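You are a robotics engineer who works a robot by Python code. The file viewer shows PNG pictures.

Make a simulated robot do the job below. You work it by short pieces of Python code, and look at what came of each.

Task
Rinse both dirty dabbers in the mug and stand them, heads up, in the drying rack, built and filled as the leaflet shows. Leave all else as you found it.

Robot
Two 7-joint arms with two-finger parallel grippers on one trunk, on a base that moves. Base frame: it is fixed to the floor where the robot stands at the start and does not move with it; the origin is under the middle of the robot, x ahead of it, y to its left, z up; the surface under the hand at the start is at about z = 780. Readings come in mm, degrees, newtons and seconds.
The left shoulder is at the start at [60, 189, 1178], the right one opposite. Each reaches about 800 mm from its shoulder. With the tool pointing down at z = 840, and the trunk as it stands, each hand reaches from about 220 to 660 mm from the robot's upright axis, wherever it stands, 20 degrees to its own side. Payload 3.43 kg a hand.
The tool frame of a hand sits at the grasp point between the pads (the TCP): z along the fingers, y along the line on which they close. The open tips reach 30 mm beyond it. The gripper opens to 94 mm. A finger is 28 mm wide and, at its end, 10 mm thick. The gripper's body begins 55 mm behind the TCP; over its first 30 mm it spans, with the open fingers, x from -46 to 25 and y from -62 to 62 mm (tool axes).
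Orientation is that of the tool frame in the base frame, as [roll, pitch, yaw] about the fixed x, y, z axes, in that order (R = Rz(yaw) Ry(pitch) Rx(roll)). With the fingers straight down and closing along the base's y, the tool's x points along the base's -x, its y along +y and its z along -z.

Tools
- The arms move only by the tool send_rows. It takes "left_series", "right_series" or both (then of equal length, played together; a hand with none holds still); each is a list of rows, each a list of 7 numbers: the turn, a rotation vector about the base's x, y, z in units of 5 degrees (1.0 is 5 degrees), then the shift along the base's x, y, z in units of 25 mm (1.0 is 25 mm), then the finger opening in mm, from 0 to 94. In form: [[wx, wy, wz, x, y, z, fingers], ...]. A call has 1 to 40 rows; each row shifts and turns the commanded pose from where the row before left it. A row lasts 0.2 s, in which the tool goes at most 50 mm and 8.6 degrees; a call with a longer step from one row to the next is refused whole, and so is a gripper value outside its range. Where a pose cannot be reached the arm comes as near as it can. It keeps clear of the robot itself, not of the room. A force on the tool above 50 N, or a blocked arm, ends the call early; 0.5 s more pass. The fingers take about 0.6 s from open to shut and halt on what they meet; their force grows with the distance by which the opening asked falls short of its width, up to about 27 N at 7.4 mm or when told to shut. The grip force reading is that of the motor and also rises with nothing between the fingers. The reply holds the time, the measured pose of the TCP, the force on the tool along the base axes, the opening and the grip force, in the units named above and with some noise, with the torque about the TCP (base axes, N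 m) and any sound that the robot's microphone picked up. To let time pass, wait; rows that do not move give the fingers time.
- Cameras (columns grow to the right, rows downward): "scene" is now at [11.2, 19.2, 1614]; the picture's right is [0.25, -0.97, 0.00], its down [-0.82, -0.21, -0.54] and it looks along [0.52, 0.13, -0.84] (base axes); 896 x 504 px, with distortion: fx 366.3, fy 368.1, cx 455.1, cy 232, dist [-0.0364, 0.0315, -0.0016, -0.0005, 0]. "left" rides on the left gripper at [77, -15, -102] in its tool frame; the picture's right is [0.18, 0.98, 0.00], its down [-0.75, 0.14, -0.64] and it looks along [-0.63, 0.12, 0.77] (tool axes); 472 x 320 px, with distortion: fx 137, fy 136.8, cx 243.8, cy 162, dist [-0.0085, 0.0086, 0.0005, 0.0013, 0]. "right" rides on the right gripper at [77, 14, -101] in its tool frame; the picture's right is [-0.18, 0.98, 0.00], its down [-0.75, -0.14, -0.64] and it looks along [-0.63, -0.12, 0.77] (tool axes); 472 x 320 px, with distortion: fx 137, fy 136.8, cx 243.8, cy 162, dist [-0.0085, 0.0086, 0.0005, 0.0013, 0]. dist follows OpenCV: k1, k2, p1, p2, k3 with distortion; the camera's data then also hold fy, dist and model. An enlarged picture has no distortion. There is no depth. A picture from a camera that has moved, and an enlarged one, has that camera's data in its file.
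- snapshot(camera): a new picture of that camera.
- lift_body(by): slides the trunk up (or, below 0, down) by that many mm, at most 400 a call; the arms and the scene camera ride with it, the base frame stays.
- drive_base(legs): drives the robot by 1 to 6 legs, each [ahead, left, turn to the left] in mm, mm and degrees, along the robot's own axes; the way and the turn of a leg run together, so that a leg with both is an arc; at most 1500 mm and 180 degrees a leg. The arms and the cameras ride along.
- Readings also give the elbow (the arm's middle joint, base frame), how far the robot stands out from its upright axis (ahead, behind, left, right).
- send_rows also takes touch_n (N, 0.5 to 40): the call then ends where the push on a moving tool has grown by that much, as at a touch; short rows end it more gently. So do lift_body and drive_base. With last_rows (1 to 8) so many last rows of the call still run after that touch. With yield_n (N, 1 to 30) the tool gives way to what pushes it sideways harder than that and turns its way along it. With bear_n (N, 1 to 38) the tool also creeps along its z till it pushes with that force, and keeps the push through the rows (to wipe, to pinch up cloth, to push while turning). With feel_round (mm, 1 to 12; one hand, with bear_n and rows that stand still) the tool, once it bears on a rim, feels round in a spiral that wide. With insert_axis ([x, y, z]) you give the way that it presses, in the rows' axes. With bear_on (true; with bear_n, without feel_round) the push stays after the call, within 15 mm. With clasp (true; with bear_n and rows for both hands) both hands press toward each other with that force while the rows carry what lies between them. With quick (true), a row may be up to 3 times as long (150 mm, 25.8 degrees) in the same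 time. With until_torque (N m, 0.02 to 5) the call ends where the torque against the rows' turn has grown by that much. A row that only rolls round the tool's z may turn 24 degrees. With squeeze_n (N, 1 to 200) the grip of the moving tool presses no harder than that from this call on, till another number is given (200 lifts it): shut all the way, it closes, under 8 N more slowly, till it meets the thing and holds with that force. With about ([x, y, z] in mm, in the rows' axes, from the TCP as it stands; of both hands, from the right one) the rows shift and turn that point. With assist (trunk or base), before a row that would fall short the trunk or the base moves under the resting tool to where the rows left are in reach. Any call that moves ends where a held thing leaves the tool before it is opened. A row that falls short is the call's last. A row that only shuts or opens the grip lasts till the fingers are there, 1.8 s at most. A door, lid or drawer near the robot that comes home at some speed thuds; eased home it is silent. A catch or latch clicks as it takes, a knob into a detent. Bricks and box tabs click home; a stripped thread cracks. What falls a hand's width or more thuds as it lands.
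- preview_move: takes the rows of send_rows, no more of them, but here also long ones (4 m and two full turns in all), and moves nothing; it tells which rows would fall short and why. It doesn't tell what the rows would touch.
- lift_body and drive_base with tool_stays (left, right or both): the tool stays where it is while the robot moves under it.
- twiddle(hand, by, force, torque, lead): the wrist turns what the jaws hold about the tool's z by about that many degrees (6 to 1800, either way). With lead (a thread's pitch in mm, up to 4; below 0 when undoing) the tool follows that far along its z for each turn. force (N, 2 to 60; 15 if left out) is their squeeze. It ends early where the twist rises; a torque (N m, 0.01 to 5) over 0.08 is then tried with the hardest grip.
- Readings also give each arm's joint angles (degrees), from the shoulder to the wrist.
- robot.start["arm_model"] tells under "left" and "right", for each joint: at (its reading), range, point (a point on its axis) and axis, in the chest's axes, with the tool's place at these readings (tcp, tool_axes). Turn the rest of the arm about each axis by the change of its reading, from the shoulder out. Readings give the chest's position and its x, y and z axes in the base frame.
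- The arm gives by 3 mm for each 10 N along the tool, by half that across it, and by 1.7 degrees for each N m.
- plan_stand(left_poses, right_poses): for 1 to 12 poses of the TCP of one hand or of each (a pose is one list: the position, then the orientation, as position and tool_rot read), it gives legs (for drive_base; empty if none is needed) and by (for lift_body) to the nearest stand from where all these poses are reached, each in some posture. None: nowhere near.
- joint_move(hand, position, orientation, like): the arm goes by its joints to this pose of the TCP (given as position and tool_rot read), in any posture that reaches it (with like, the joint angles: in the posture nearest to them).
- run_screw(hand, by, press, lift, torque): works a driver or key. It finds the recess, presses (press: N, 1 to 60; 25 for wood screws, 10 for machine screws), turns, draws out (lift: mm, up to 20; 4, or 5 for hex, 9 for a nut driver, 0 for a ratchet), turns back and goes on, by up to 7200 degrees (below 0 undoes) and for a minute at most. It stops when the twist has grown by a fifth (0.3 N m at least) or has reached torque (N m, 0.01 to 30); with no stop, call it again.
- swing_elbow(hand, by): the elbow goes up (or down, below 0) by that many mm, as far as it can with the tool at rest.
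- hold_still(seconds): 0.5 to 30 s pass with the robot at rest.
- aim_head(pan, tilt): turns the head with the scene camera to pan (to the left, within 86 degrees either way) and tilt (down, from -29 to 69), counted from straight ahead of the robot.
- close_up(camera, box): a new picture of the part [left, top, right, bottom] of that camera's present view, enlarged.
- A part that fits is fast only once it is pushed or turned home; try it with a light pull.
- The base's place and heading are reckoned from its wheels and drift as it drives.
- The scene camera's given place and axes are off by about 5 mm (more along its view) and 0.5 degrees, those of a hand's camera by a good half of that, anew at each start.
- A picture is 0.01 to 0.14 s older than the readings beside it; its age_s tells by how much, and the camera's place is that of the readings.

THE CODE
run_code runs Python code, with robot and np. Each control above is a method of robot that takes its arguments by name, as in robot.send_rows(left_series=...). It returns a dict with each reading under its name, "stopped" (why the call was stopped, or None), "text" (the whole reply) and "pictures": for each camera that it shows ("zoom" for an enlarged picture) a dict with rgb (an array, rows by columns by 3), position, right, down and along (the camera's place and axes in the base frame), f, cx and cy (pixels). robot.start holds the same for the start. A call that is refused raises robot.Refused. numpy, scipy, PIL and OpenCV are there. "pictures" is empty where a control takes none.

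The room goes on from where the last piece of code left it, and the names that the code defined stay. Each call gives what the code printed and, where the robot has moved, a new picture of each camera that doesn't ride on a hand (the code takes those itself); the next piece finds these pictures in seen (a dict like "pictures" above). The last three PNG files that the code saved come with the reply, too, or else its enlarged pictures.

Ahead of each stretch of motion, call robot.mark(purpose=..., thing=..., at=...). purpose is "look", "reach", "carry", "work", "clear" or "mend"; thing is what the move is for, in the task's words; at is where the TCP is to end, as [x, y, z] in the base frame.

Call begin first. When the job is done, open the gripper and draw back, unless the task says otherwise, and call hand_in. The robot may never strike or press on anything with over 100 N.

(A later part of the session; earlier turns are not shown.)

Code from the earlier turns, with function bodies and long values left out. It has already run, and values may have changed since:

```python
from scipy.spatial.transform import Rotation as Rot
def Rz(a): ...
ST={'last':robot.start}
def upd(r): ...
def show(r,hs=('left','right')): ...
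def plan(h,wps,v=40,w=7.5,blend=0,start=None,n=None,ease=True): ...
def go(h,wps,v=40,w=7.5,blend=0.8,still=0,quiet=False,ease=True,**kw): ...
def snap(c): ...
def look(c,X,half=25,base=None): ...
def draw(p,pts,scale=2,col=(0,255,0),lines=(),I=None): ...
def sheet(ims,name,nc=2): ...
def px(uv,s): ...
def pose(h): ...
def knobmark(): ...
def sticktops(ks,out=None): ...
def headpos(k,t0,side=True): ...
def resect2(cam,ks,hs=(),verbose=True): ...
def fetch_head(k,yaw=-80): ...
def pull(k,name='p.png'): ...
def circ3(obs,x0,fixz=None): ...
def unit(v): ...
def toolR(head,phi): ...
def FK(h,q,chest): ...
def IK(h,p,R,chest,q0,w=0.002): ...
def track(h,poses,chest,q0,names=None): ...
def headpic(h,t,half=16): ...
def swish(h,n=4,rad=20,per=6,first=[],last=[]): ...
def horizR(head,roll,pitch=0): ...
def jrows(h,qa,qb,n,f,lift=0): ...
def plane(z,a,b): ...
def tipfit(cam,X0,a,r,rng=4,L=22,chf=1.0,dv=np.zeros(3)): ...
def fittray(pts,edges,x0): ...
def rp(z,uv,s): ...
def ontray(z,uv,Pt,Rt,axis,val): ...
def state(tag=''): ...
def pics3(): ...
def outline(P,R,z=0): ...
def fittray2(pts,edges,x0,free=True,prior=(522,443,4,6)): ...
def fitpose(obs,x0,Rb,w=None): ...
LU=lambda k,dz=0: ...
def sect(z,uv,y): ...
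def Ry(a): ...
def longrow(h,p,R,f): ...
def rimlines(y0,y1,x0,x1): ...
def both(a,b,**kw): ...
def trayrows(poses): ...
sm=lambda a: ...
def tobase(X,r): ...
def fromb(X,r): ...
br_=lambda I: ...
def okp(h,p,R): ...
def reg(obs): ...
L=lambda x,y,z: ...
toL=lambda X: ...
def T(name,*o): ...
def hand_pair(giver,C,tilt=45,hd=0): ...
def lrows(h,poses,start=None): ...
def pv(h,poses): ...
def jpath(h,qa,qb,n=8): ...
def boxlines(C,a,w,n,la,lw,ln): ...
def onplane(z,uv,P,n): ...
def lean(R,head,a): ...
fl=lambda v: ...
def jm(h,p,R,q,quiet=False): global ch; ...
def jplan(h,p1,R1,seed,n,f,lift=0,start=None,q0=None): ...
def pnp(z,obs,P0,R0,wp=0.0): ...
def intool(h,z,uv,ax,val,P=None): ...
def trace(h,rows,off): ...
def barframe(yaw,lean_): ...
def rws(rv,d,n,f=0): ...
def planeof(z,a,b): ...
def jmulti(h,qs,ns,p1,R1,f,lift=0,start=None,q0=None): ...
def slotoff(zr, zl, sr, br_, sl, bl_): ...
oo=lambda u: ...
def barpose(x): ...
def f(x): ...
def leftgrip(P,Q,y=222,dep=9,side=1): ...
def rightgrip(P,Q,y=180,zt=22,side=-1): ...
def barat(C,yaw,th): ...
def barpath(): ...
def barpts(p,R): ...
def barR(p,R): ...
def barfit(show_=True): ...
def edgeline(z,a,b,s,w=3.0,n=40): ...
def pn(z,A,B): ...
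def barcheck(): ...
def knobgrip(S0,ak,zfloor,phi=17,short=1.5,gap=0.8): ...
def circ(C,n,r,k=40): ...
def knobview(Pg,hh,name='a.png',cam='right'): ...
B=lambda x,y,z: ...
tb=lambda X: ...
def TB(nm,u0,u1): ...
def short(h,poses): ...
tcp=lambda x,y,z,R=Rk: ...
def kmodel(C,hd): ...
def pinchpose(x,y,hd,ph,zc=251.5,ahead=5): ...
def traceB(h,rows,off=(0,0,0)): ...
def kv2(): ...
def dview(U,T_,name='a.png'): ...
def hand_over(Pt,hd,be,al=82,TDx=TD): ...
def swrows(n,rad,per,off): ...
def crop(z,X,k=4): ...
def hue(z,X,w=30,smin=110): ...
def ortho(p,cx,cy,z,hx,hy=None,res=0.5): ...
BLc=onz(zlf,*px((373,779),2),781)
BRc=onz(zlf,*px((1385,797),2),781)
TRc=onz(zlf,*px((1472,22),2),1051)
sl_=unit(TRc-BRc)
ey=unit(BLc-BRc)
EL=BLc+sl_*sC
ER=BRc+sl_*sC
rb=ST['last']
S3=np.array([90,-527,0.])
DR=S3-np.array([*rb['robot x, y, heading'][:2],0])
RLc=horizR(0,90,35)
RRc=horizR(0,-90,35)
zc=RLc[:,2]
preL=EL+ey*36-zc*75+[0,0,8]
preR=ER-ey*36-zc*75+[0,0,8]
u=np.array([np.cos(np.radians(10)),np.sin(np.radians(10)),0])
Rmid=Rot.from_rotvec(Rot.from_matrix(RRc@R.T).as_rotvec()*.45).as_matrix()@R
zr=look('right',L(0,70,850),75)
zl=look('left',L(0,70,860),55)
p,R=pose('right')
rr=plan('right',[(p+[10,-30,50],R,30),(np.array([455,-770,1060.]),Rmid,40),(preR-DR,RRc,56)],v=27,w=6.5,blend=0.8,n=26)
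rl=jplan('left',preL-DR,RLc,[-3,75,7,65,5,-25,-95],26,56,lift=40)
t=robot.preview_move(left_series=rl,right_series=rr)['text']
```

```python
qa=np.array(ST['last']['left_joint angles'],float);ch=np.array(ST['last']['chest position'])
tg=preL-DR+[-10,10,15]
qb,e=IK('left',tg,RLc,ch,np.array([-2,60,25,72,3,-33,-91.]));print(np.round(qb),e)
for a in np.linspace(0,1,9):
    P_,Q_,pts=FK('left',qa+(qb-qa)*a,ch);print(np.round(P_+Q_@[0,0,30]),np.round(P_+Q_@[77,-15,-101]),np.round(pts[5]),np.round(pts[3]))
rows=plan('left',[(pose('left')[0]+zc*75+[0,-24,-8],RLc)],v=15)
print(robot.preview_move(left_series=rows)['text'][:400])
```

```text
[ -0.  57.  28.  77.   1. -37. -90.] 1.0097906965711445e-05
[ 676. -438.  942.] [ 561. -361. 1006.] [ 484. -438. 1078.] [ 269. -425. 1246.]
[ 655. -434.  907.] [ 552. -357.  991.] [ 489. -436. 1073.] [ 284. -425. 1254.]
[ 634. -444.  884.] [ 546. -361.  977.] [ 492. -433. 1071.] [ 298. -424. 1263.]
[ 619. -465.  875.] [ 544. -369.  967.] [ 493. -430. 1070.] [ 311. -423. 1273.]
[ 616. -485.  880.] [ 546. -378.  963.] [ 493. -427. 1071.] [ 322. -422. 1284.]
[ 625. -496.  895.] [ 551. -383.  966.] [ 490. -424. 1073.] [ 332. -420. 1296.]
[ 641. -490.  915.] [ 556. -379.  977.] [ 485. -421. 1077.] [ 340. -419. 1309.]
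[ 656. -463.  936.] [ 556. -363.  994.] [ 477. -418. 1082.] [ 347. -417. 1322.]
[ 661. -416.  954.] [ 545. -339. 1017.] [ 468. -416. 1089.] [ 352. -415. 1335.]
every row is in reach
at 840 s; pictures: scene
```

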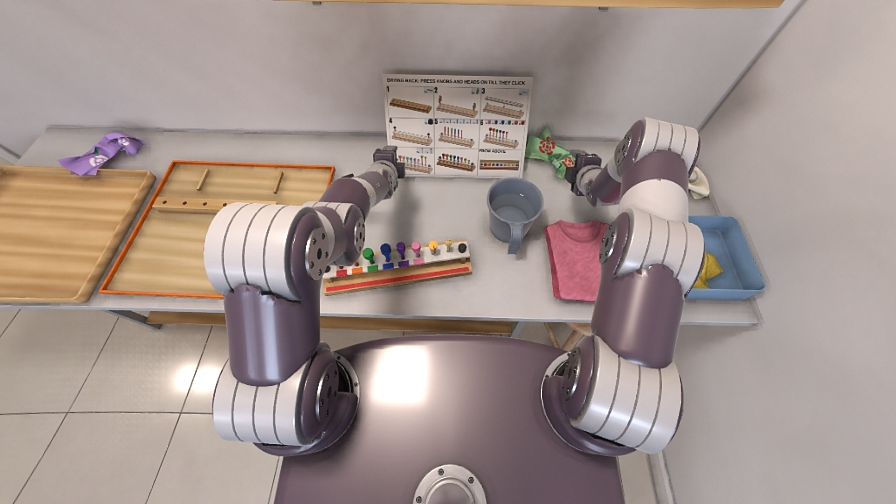

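```python
rb=ST['last'];HB=rb['robot x, y, heading'][2];d=Rz(-HB)@DR
robot.mark(purpose='mend',thing='leaflet (reach for its side edges)',at=fl(preR))
r=upd(robot.drive_base(legs=[[float(d[0]),float(d[1]),0]]));show(r);print(r['robot x, y, heading'],r['stands out']);ch=np.array(r['chest position'])
ln=[np.array([BLc,BLc+sl_*302]),np.array([BRc,TRc]),np.array([BLc,BRc])]
zs=look('scene',np.array([800,-600,915.]),290)
sheet([draw(snap('left'),[EL],2,lines=ln),draw(snap('right'),[ER],2,lines=ln)],'a.png');draw(zs,[EL,ER],2,lines=ln).save('b.png')
```

```text
t 842.2 stopped: None
  left [740.0, -356.8, 957.0] [125.5, -0.6, 90.2] F [0.5, -1.0, 0.1] T [0.01, 0.03, -0.01] w 56.0 g 0.1 J [-3.5, 47.1, 84.6, 3.7, -164.7, 10.4, 76.2]
  right [735.7, -848.9, 957.4] [-125.6, 0.3, -89.9] F [-0.7, -0.1, 0.5] T [0.0, 0.0, -0.01] w 55.5 g 0.0 J [18.4, 71.2, 6.6, 82.4, -25.2, -36.2, -79.5]
[88.8, -531.9, 1.1] [702.0, 263.0, 267.0, 432.0]
at 842 s; pictures: scene, a.png, b.png
```

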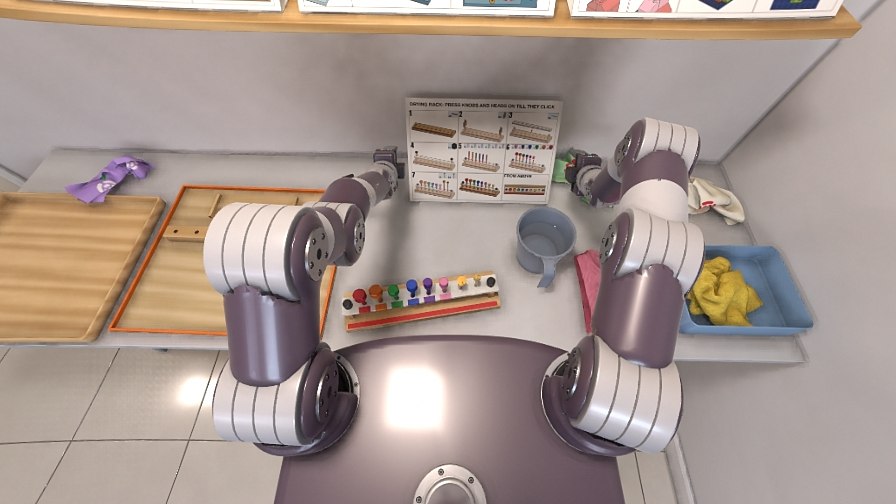

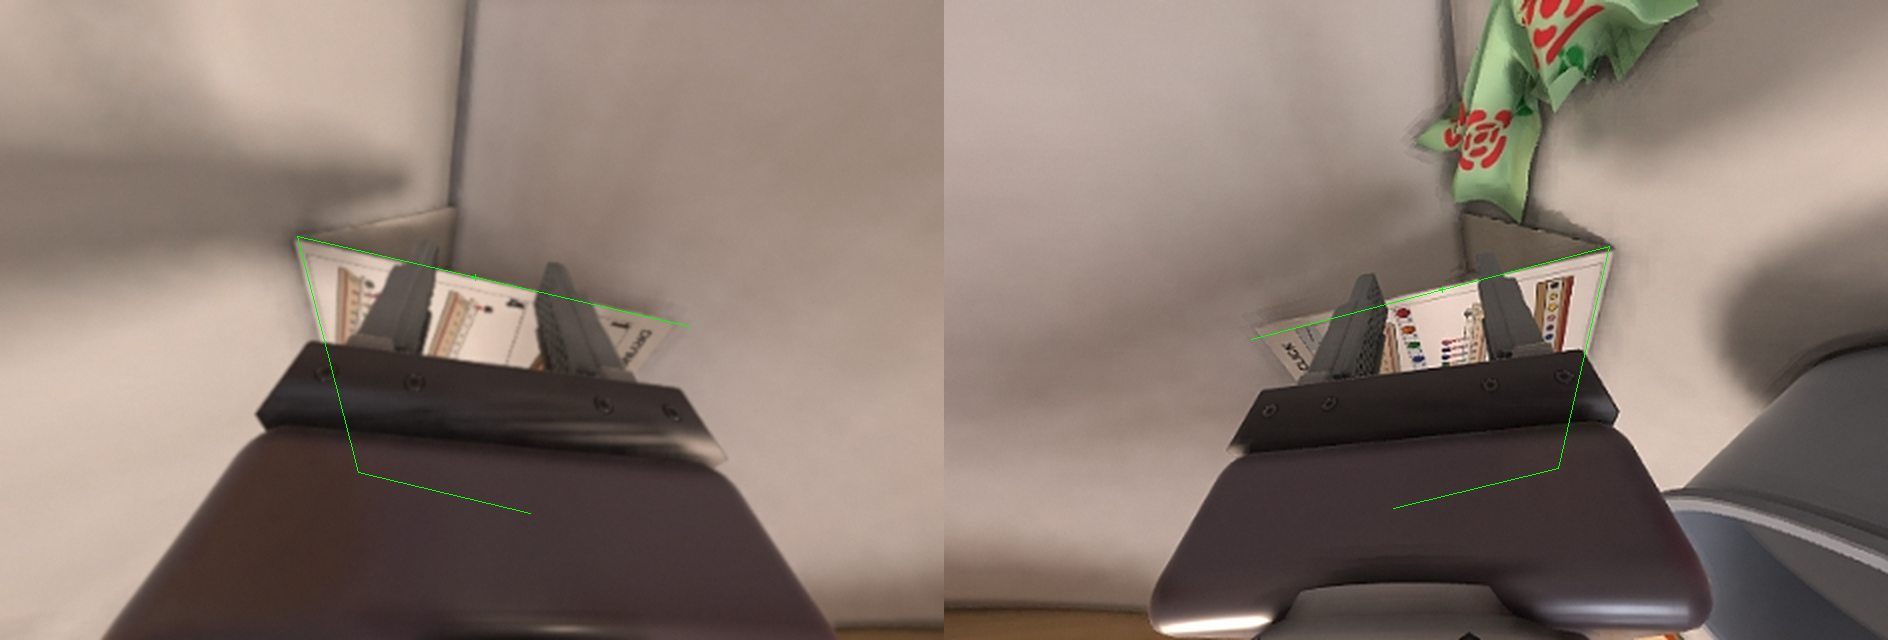

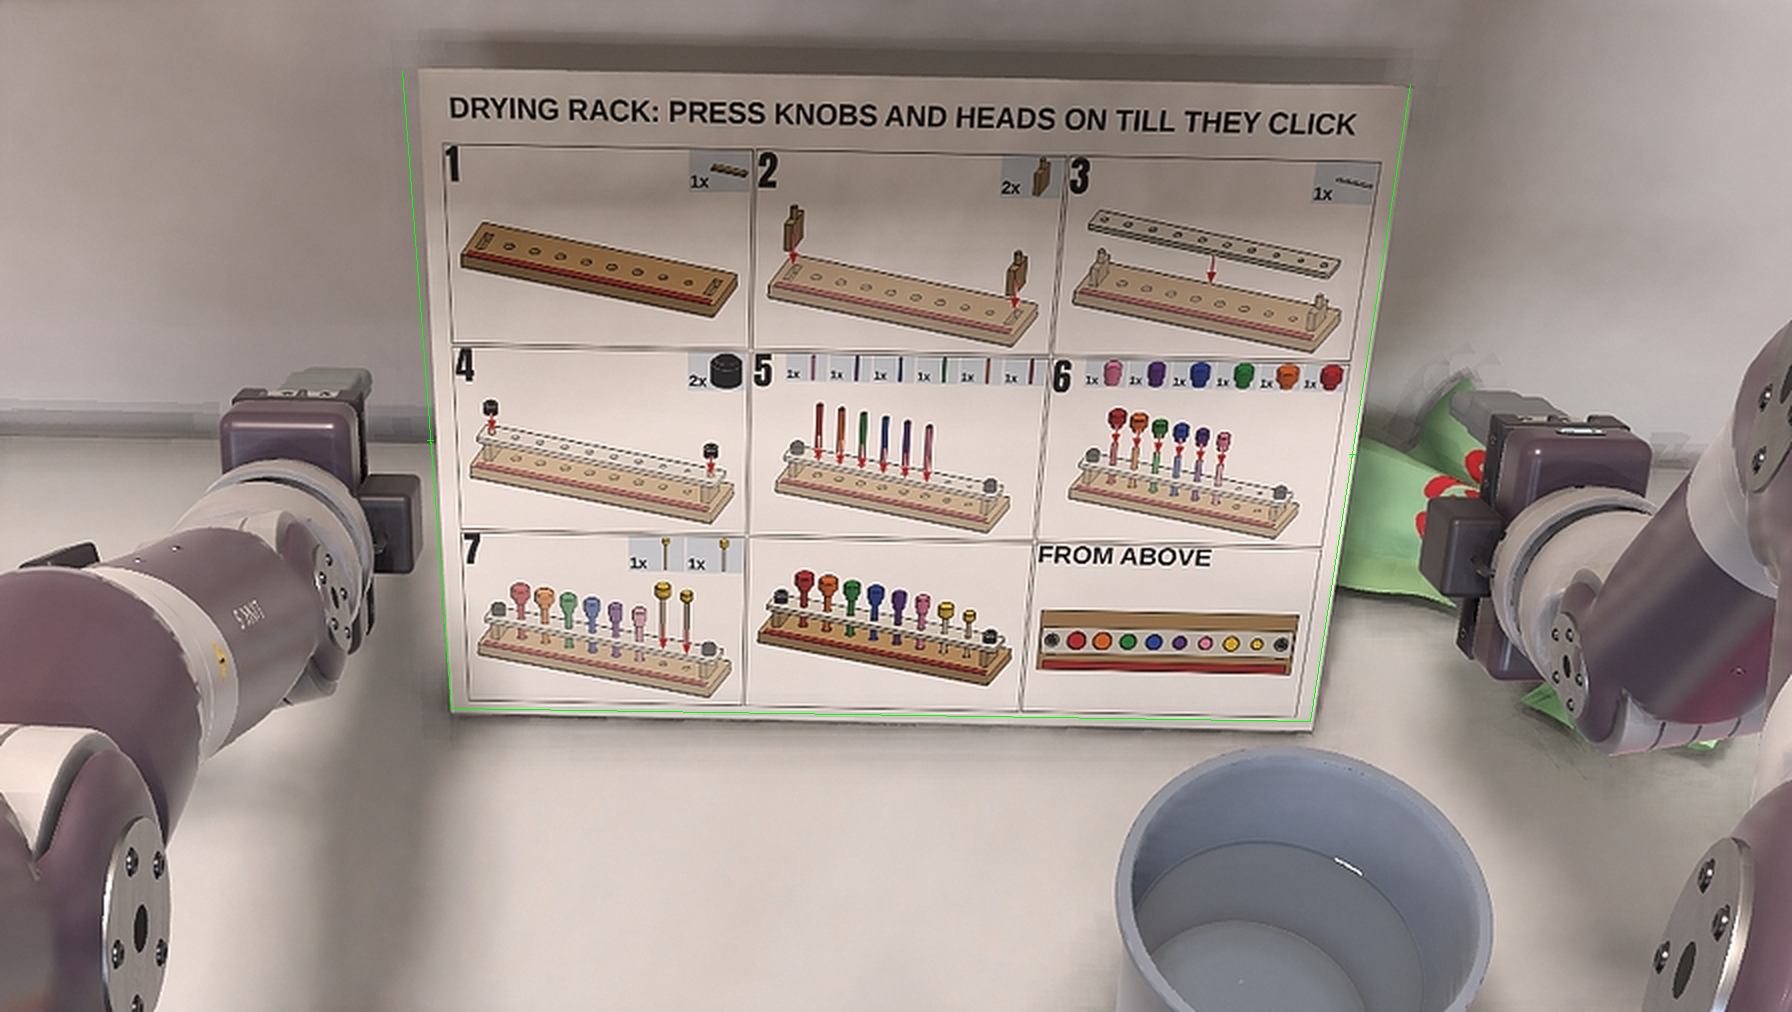

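```python
EL2=onplane(zs,px((437,440),2),EL+[-3,0,0],np.cross(ey,sl_));ER2=onplane(zs,px((1353,456),2),ER+[-3,0,0],np.cross(ey,sl_));print(EL2,ER2)
tl=EL2+ey*(14+5)-zc*4;tr=ER2-ey*(14+5)-zc*4
rl=plan('left',[(tl+ey*7-zc*10,RLc,56),(tl,RLc,56)],v=14,n=8);rr=plan('right',[(tr-ey*7-zc*10,RRc,56),(tr,RRc,56)],v=14,n=8)
t=robot.preview_move(left_series=rl+rws([0,0,0],[0,-8,0],2,56),right_series=rr+rws([0,0,0],[0,8,0],2,56))['text'];print(t[:400])
if 'every row' in t:
    robot.mark(purpose='mend',thing='leaflet (hold it by its side edges)',at=fl(tr))
    r=both(rl,rr,touch_n=4)
    sheet([draw(look('left',EL2,70),[EL2],2),draw(look('right',ER2,70),[ER2],2)],'a.png');draw(look('scene',np.array([800,-600,915.]),290),[],2).save('b.png')
```

```text
[ 801.2  -391.79  907.45] [ 800.04 -809.53  906.34]
every row is in reach
t 846.5 stopped: None
  left [798.4, -372.4, 910.5] [125.3, -0.2, 90.1] F [-0.1, 0.0, -1.3] T [0.04, 0.01, 0.0] w 56.0 g 0.0 J [-4.6, 74.4, 49.0, 10.6, -158.9, 9.6, 71.4]
  right [796.1, -830.7, 909.7] [-125.2, 0.3, -90.0] F [0.5, -0.3, 0.2] T [0.0, 0.0, -0.02] w 55.5 g 0.1 J [14.3, 95.0, -13.6, 67.4, -27.2, -25.4, -72.8]
  > left joints allow a turn about the tool's z of: [240.0, -110.0]
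  > right joints allow a turn about the tool's z of: [240.0, -100.0]
at 847 s; pictures: scene, a.png, b.png
```

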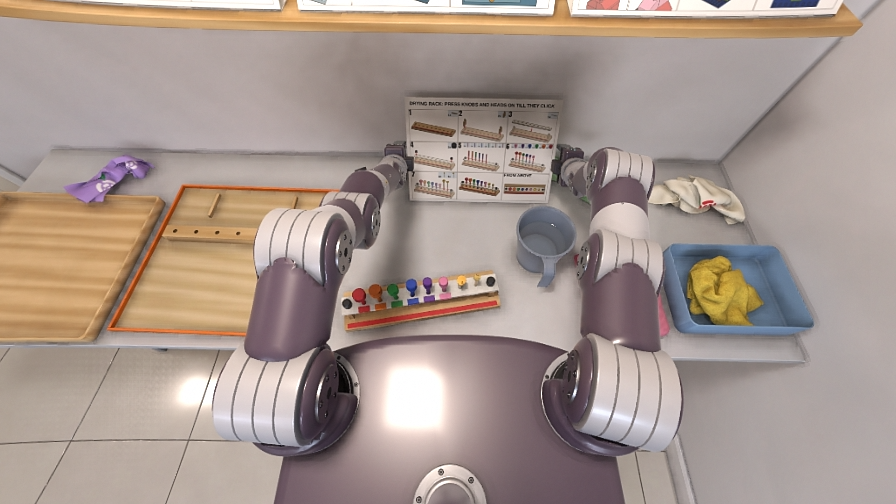

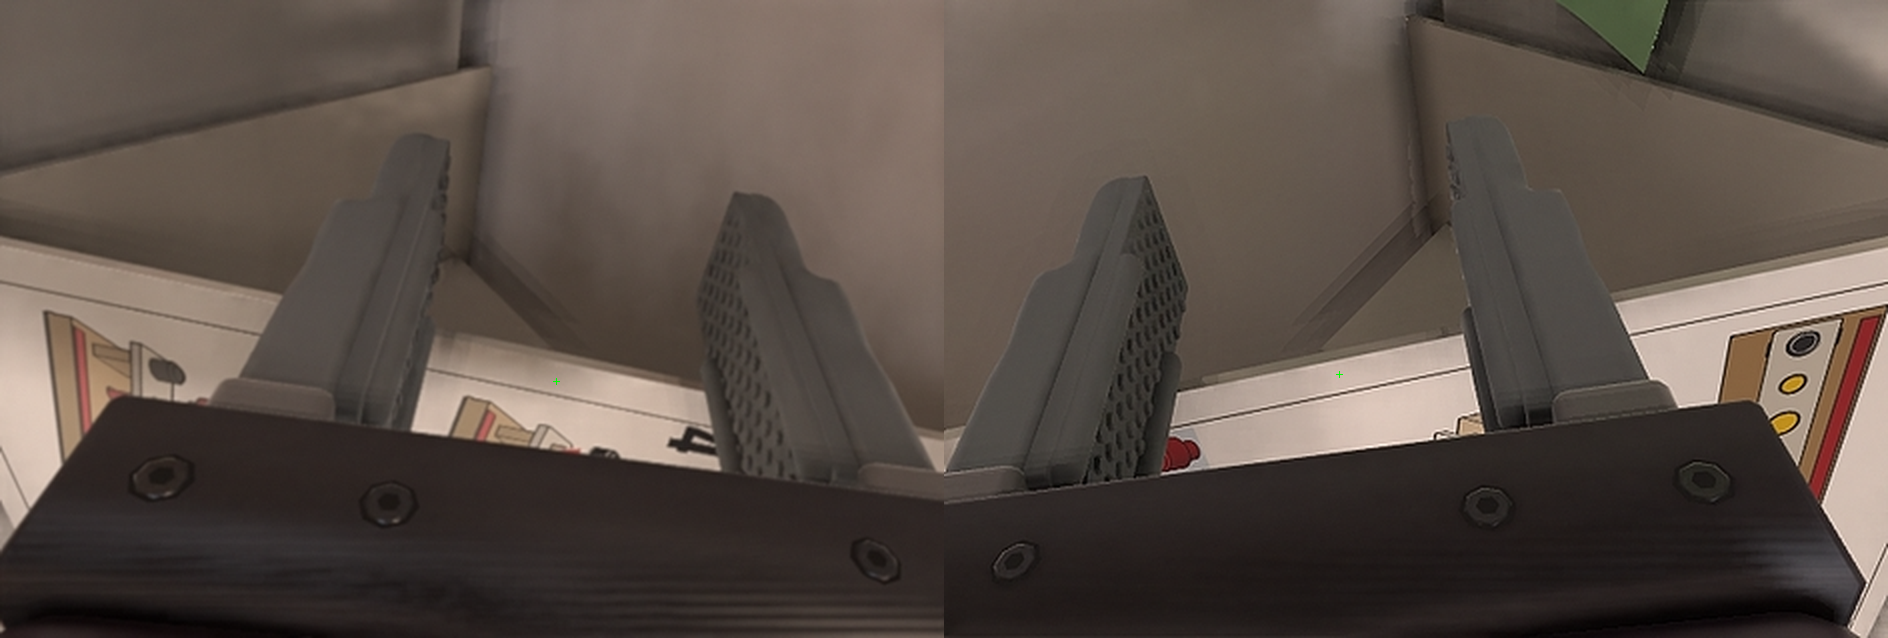

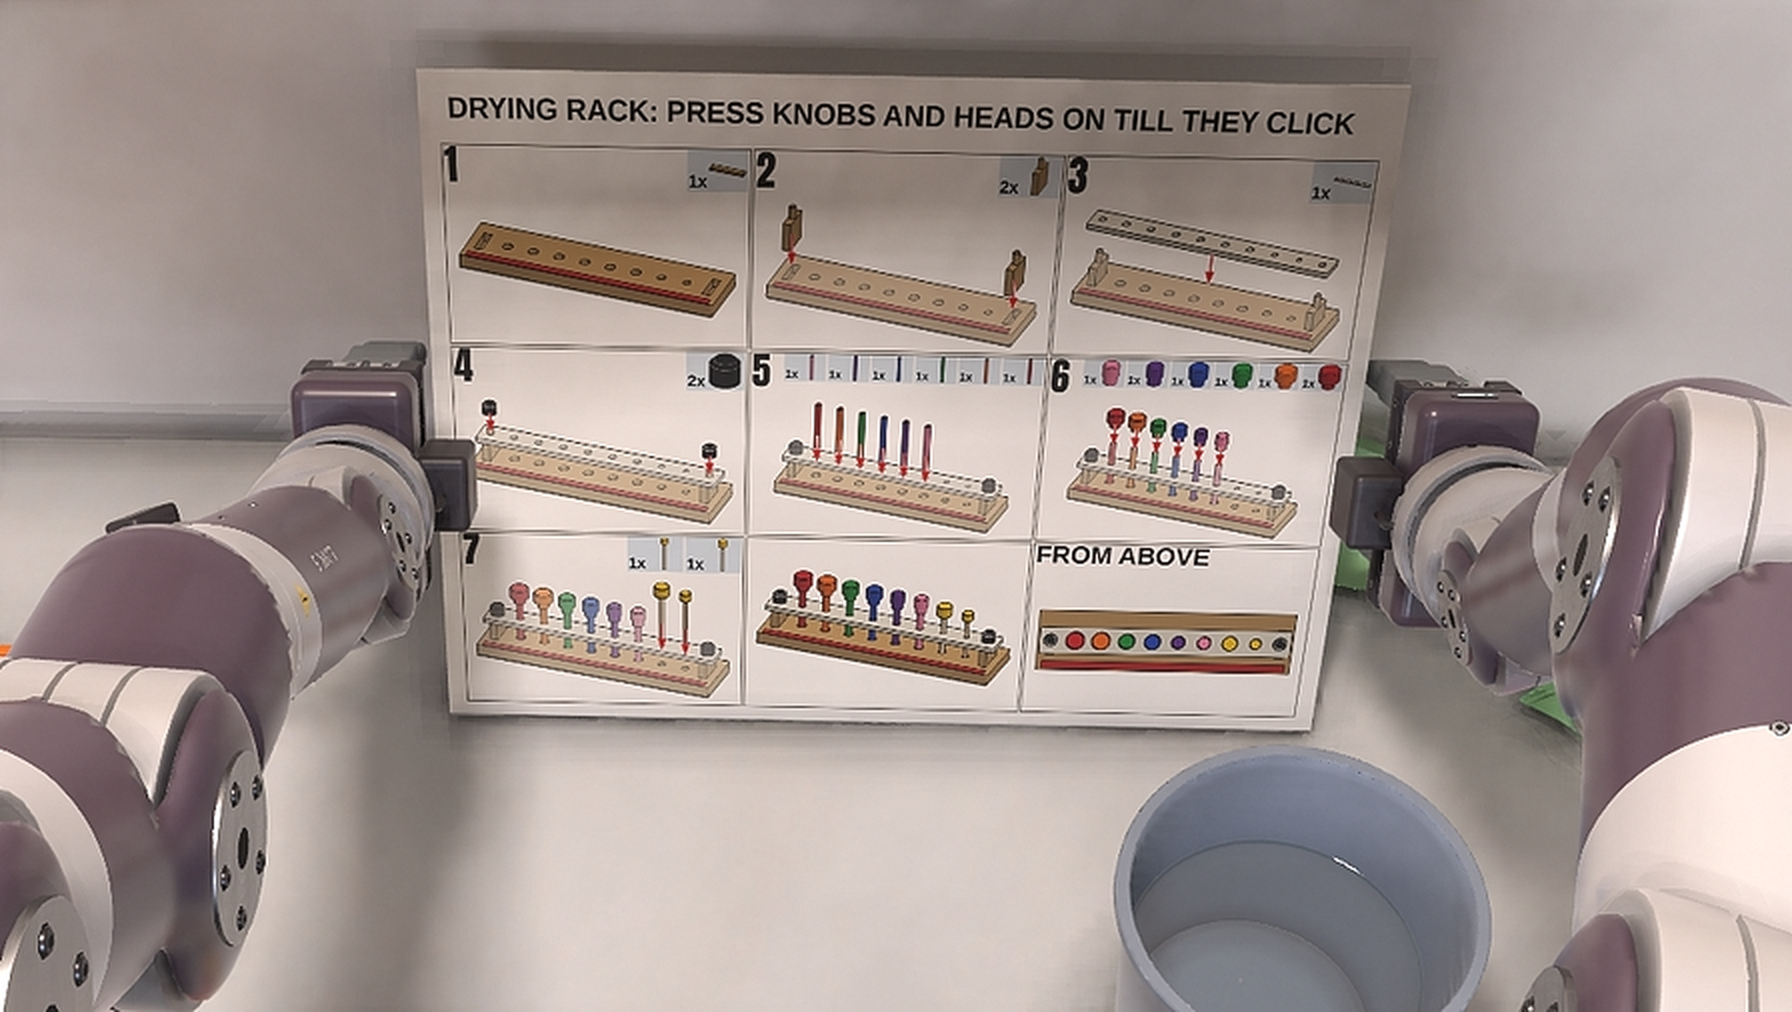

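```python
Z=[[0,0,0,0,0,0,56.]]
slide=rws([0,0,0],[-9,22,0],3,56)+rws([0,0,0],[-5,100,0],8,56)+rws([0,0,0],[-26,28,0],4,56)
print(robot.preview_move(left_series=slide,right_series=slide)['text'][:400])
mid=(pose('left')[0]-pose('right')[0])/2
r=both(Z*6,Z*6,bear_n=6,clasp=True,about=fl(mid))
sheet([draw(look('left',EL2,70),[EL2],2),draw(look('right',ER2,70),[ER2],2)],'a.png')
```

```text
left hand would fall short: row 4, 6, 8, 10, 12, 15 (row 4: joint 4, 5 at its end (1 is at the shoulder); short by 8.0 mm and 1.0 degrees; another posture of the arm reaches the last pose; with assist the robot looks for a place from which the rows are in reach)
t 848.1 stopped: None
  left [796.7, -376.6, 910.8] [125.2, -0.1, 89.9] F [-2.3, 7.3, 2.2] T [0.12, 0.04, -0.03] w 55.9 g 0.0 J [-5.2, 74.2, 49.1, 11.0, -158.3, 9.7, 71.0]
  right [797.3, -824.5, 909.3] [-125.2, 0.3, -90.1] F [0.3, -7.2, -0.7] T [0.0, 0.09, -0.08] w 55.6 g 0.1 J [13.5, 95.0, -13.4, 67.2, -25.2, -25.2, -74.1]
  > left joints allow a turn about the tool's z of: [250.0, -120.0]
  > right joints allow a turn about the tool's z of: [240.0, -100.0]
at 848 s; pictures: scene, a.png
```

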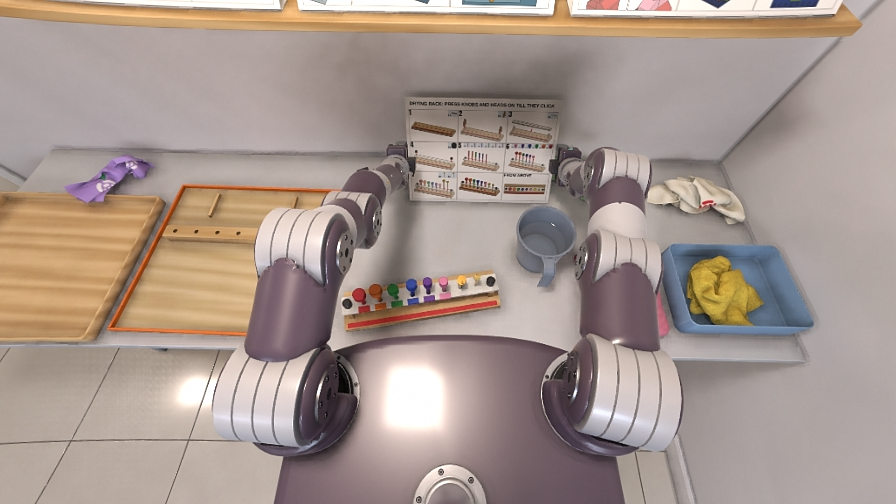

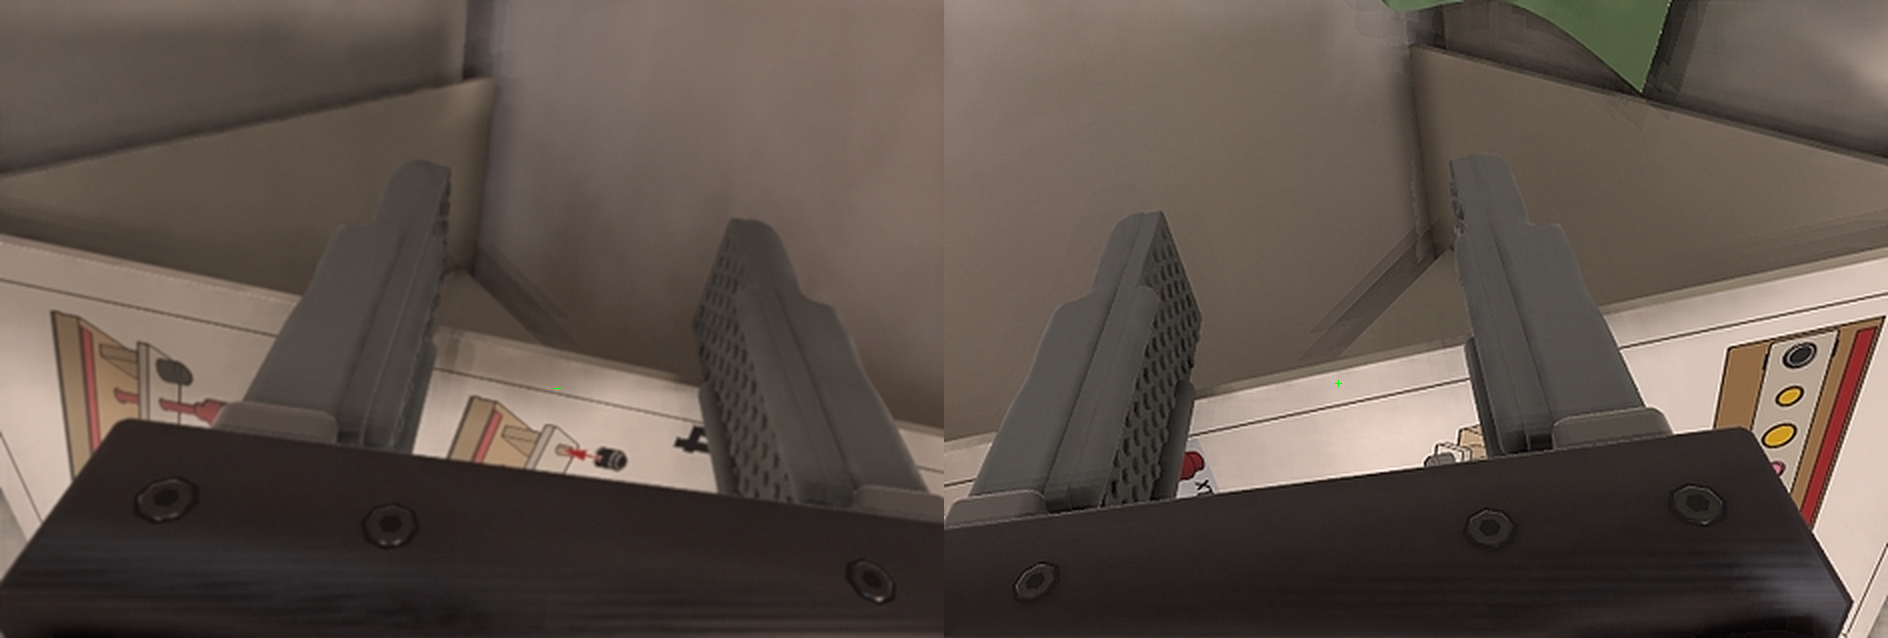

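```python
def leg(dx,dy):
    h=ST['last']['robot x, y, heading'][2];d=Rz(-h)@np.array([dx,dy,0.]);return [float(d[0]),float(d[1]),0]
P0L=pose('left')[0]
robot.mark(purpose='mend',thing='leaflet (slide it back to its place)',at=fl(pose('right')[0]+[-40,150,0]))
r=upd(robot.drive_base(legs=[leg(-10,28)],touch_n=8));show(r);print(r['robot x, y, heading'])
sheet([draw(snap('left'),[],2),draw(snap('right'),[],2)],'a.png');draw(look('scene',np.array([800,-580,915.]),290),[],2,lines=ln).save('b.png')
```

```text
t 849.8 stopped: None
  left [789.4, -349.8, 911.8] [125.2, -0.1, 89.9] F [0.8, 7.4, -0.1] T [0.14, -0.04, 0.05] w 55.9 g 0.1 J [-5.1, 74.1, 49.2, 10.8, -158.4, 9.7, 71.0]
  right [788.4, -797.5, 909.6] [-125.2, 0.3, -90.0] F [0.2, -6.7, -1.7] T [-0.05, -0.01, -0.05] w 55.6 g 0.5 J [13.5, 94.7, -13.4, 67.7, -25.0, -25.5, -74.4]
[78.5, -503.2, 0.8]
at 850 s; pictures: scene, a.png, b.png
```

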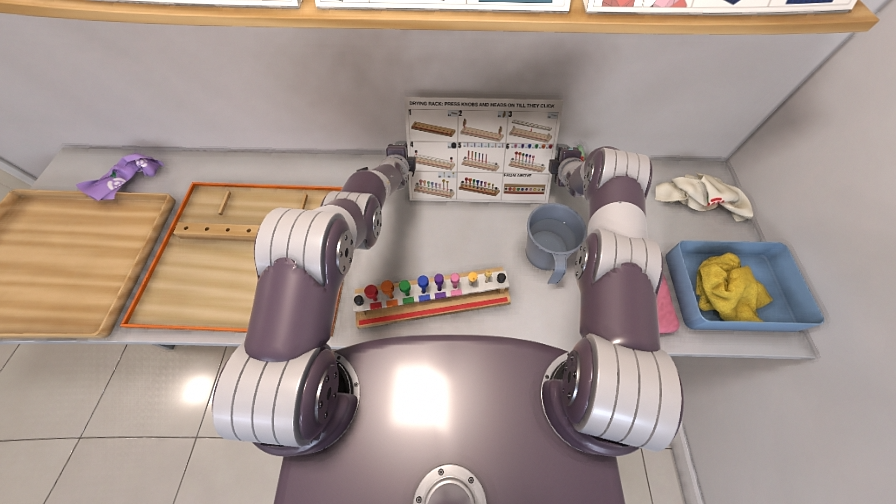

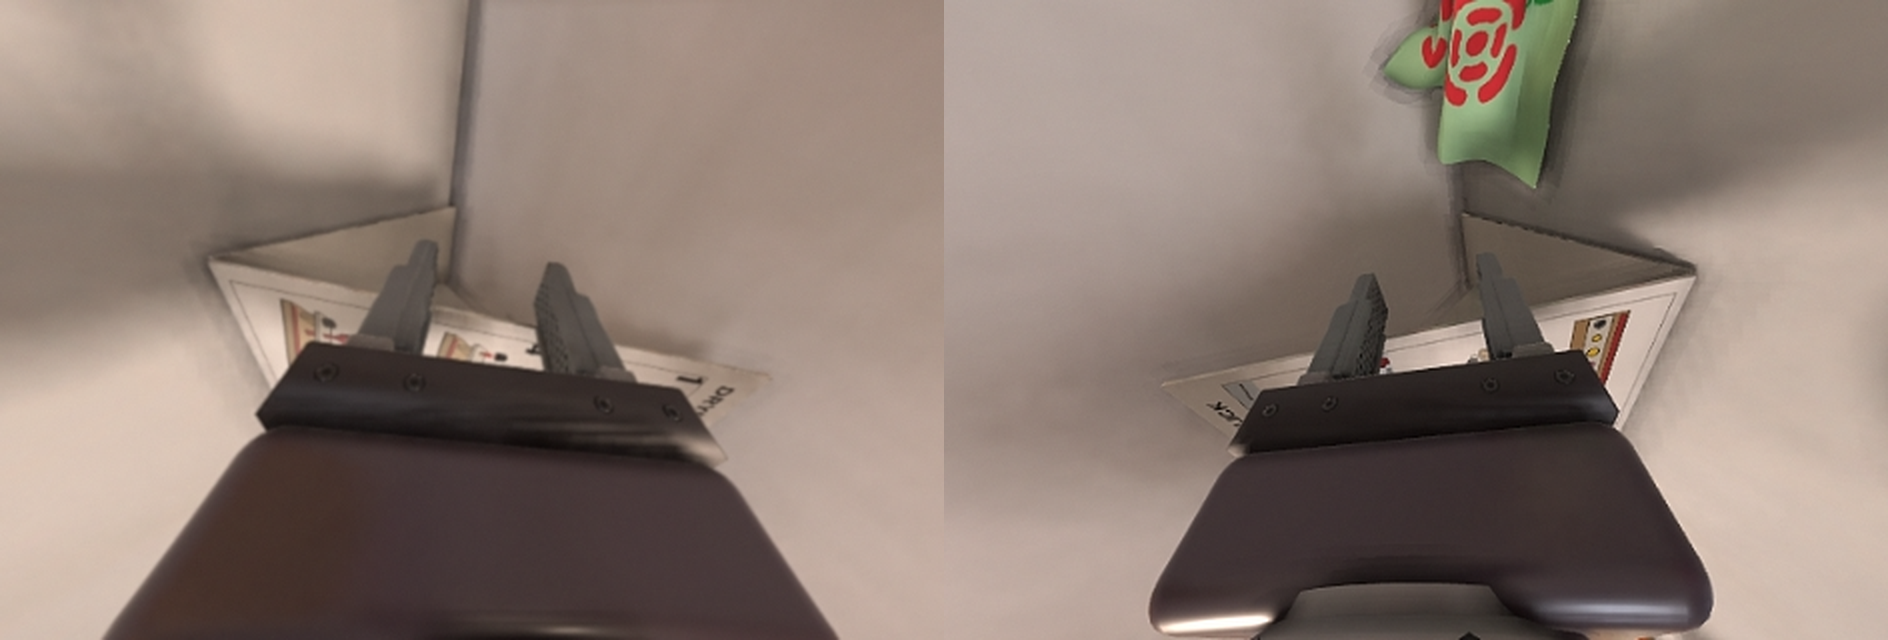

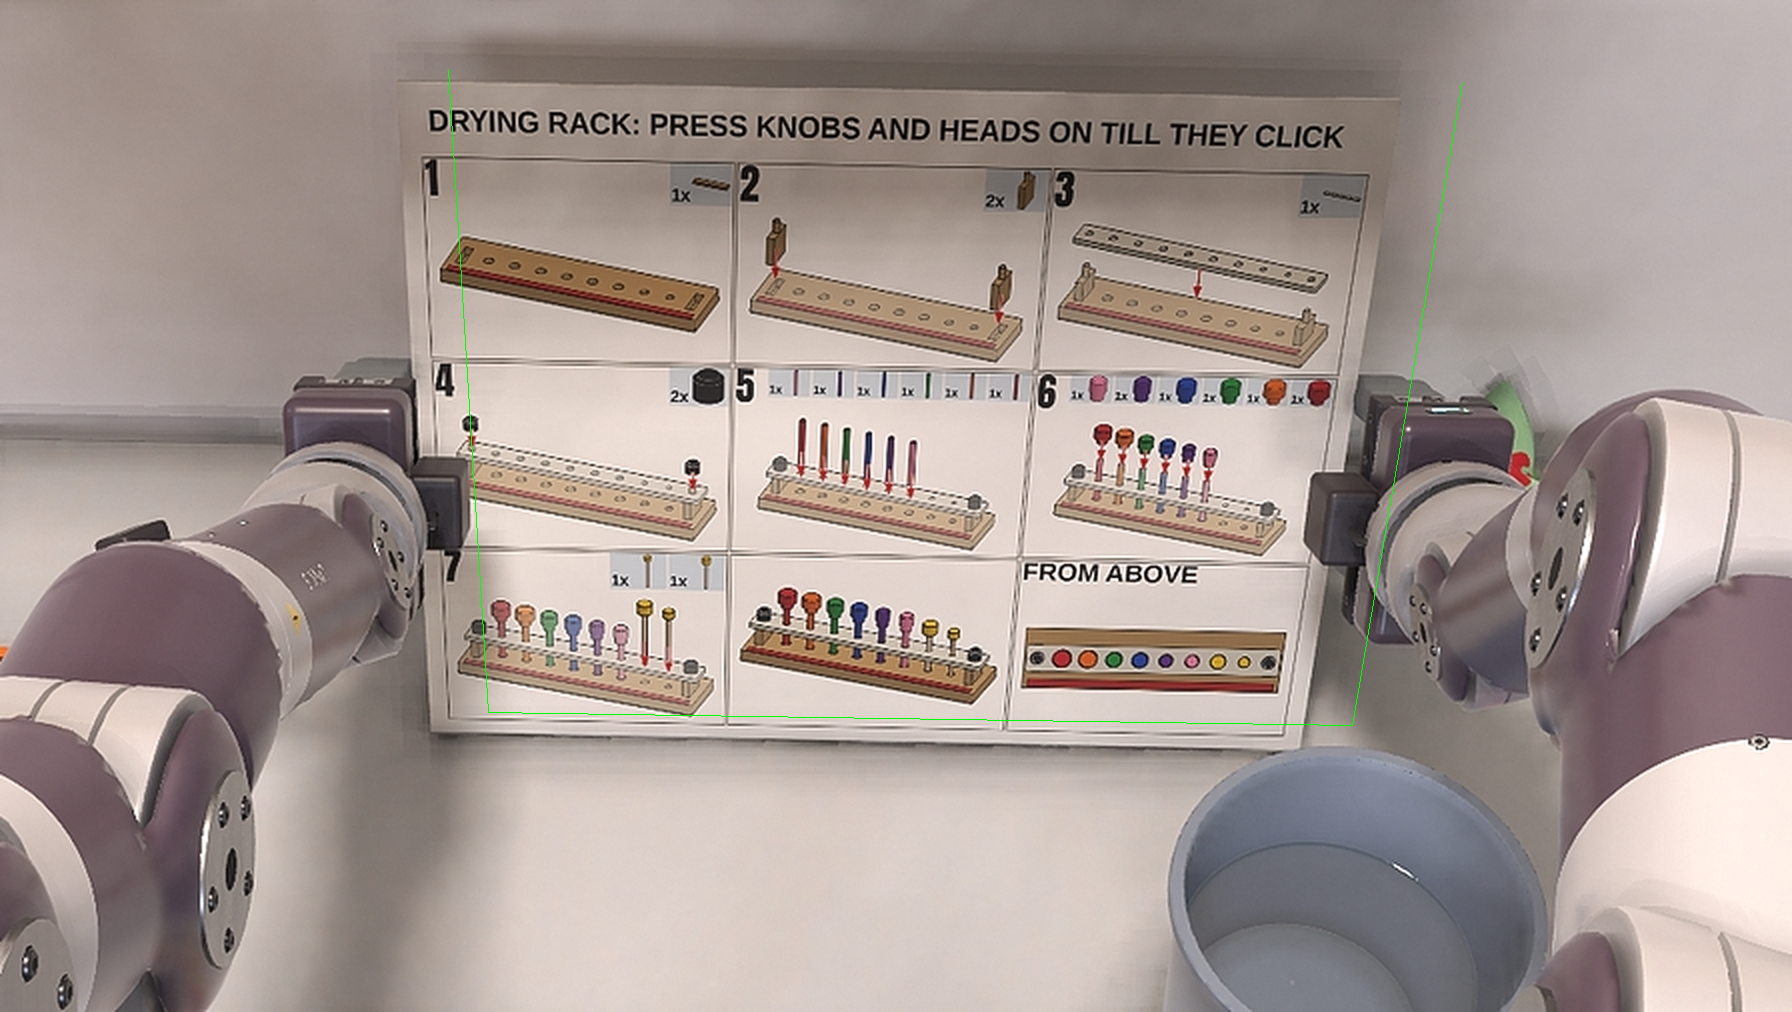

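```python
r=upd(robot.drive_base(legs=[leg(-5,100),leg(-26,25)],touch_n=8));show(r);print(r['robot x, y, heading'])
off=np.array([5,13,0.]);o0=[np.array([695,-242,781.])+off,np.array([686,-665,781.])+off,np.array([832,-248,1051.])+off]
zs=look('scene',np.array([770,-450,915.]),300)
draw(zs,[],2,lines=[np.array([o0[2],o0[0],o0[1]])]).save('b.png');sheet([draw(snap('left'),[],2),draw(snap('right'),[],2)],'a.png')
```

```text
t 855.1 stopped: None
  left [760.1, -229.8, 911.5] [125.0, -0.3, 89.9] F [-0.3, 8.3, 1.2] T [0.14, -0.04, 0.02] w 55.5 g 0.1 J [-5.1, 74.2, 49.2, 10.8, -158.4, 9.8, 71.0]
  right [758.2, -678.0, 909.2] [-125.2, 0.2, -90.1] F [0.3, -6.4, -0.4] T [-0.02, 0.0, -0.06] w 55.5 g 0.1 J [13.5, 94.7, -13.4, 67.7, -25.0, -25.4, -74.3]
[47.1, -377.5, 0.9]
at 855 s; pictures: scene, b.png, a.png
```

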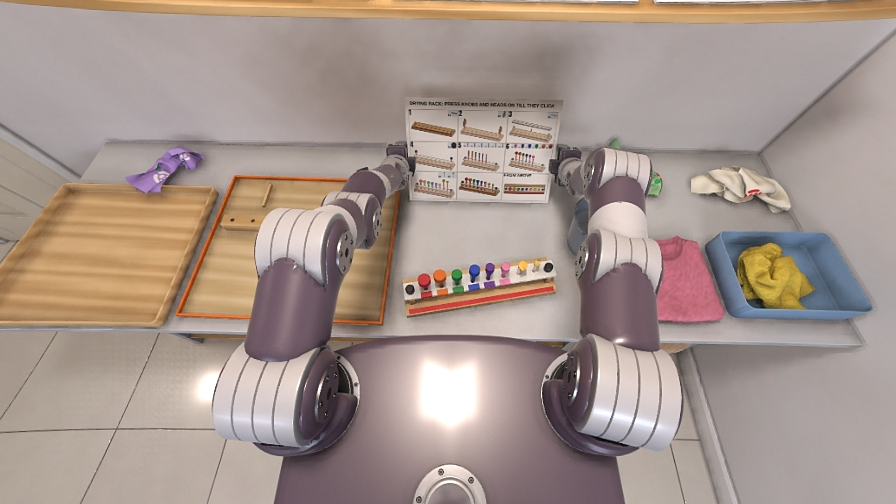

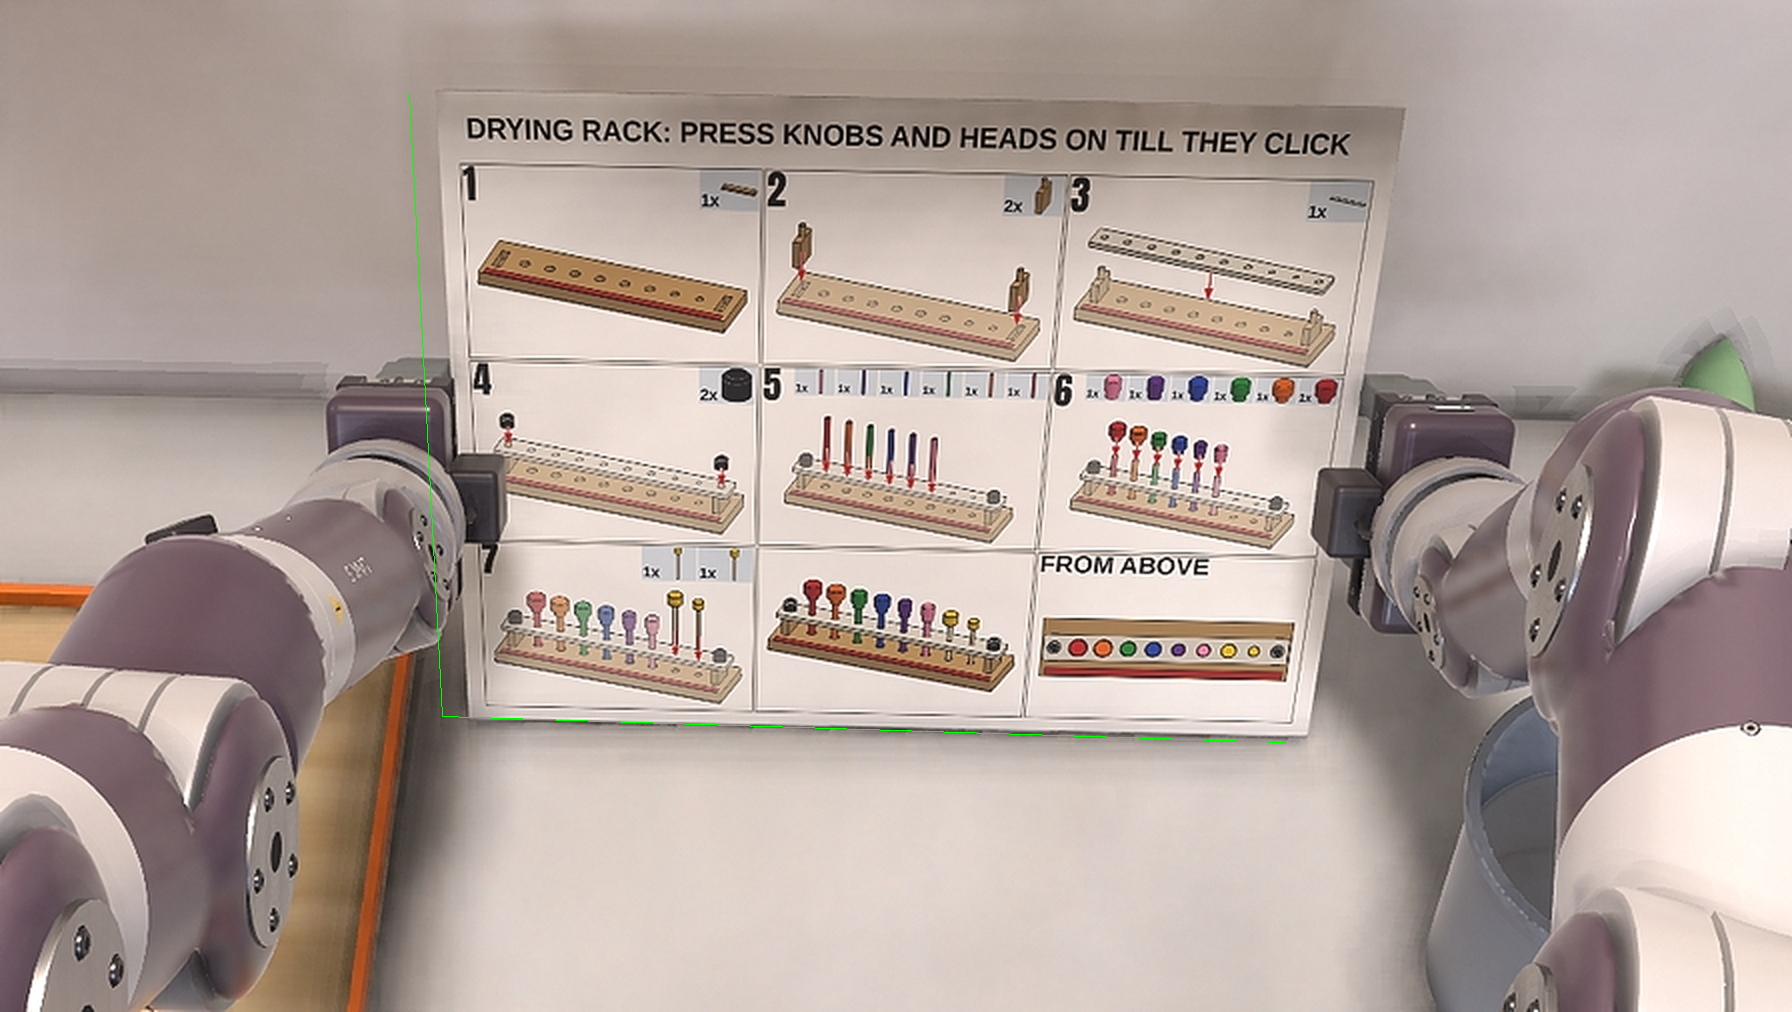

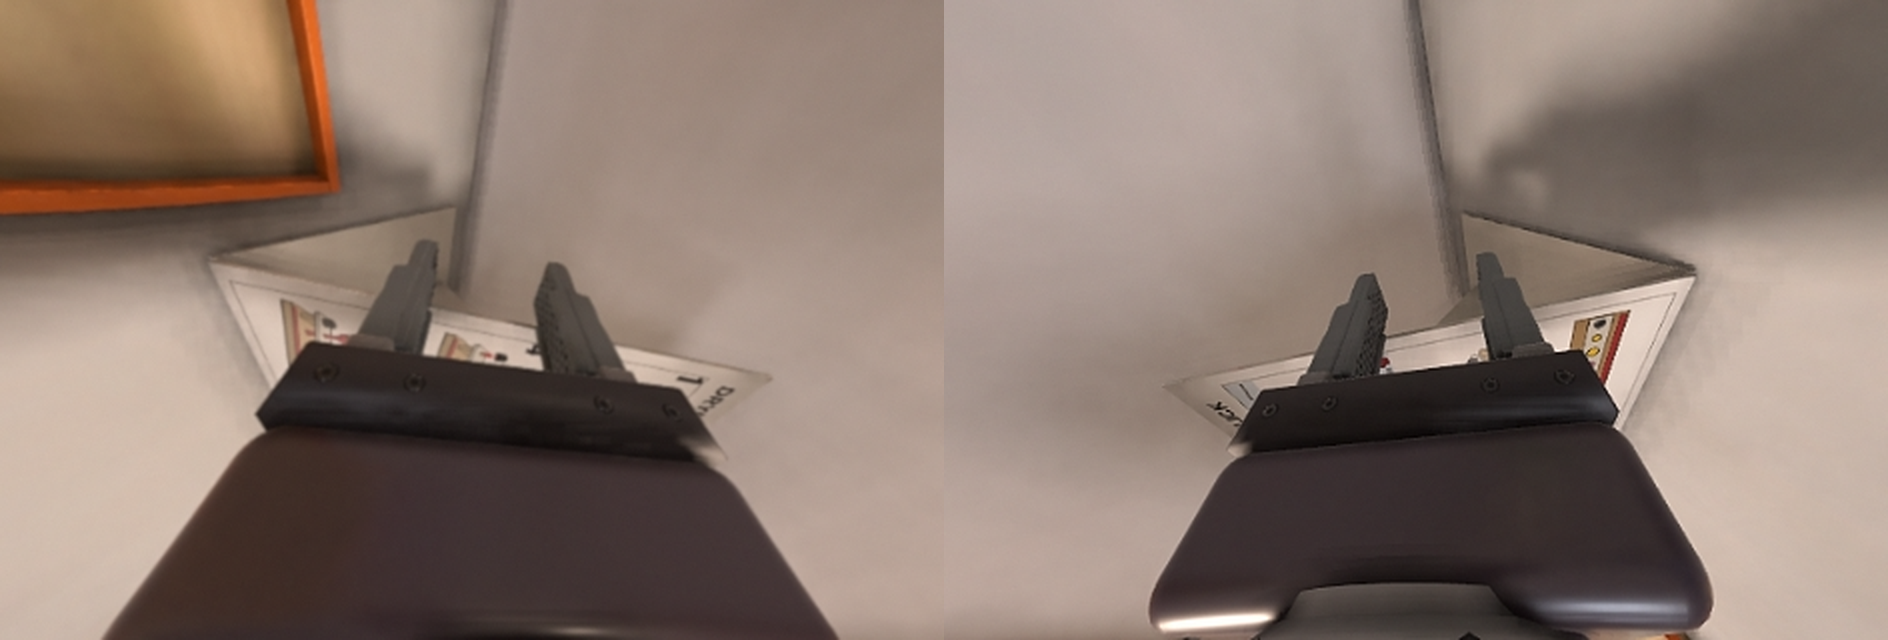

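```python
pl_,Rl_=pose('left');pr_,Rr_=pose('right')
for back,upz,pit in [(130,40,35),(120,50,28),(100,50,25),(80,30,35)]:
    RLe=horizR(0,90,pit);RRe=horizR(0,-90,pit)
    rl=rws([0,0,0],[0,11,0],2,56)+plan('left',[(pl_+[0,11,0]-zc*45,RLc,56),(pl_+[0,8,upz]-zc*back,RLe,60)],start=(pl_+[0,11,0],Rl_),n=9,blend=.5)
    rr=rws([0,0,0],[0,-11,0],2,56)+plan('right',[(pr_+[0,-11,8]-zc*45,RRc,56),(pr_+[0,-20,upz]-zc*back,RRe,60)],start=(pr_+[0,-11,0],Rr_),n=9,blend=.5)
    t=robot.preview_move(left_series=rl,right_series=rr)['text'];print(back,upz,pit,t[:300])
    if 'every row' in t: break
```

```text
130 40 35 every row is in reach
at 855 s; pictures: scene
```

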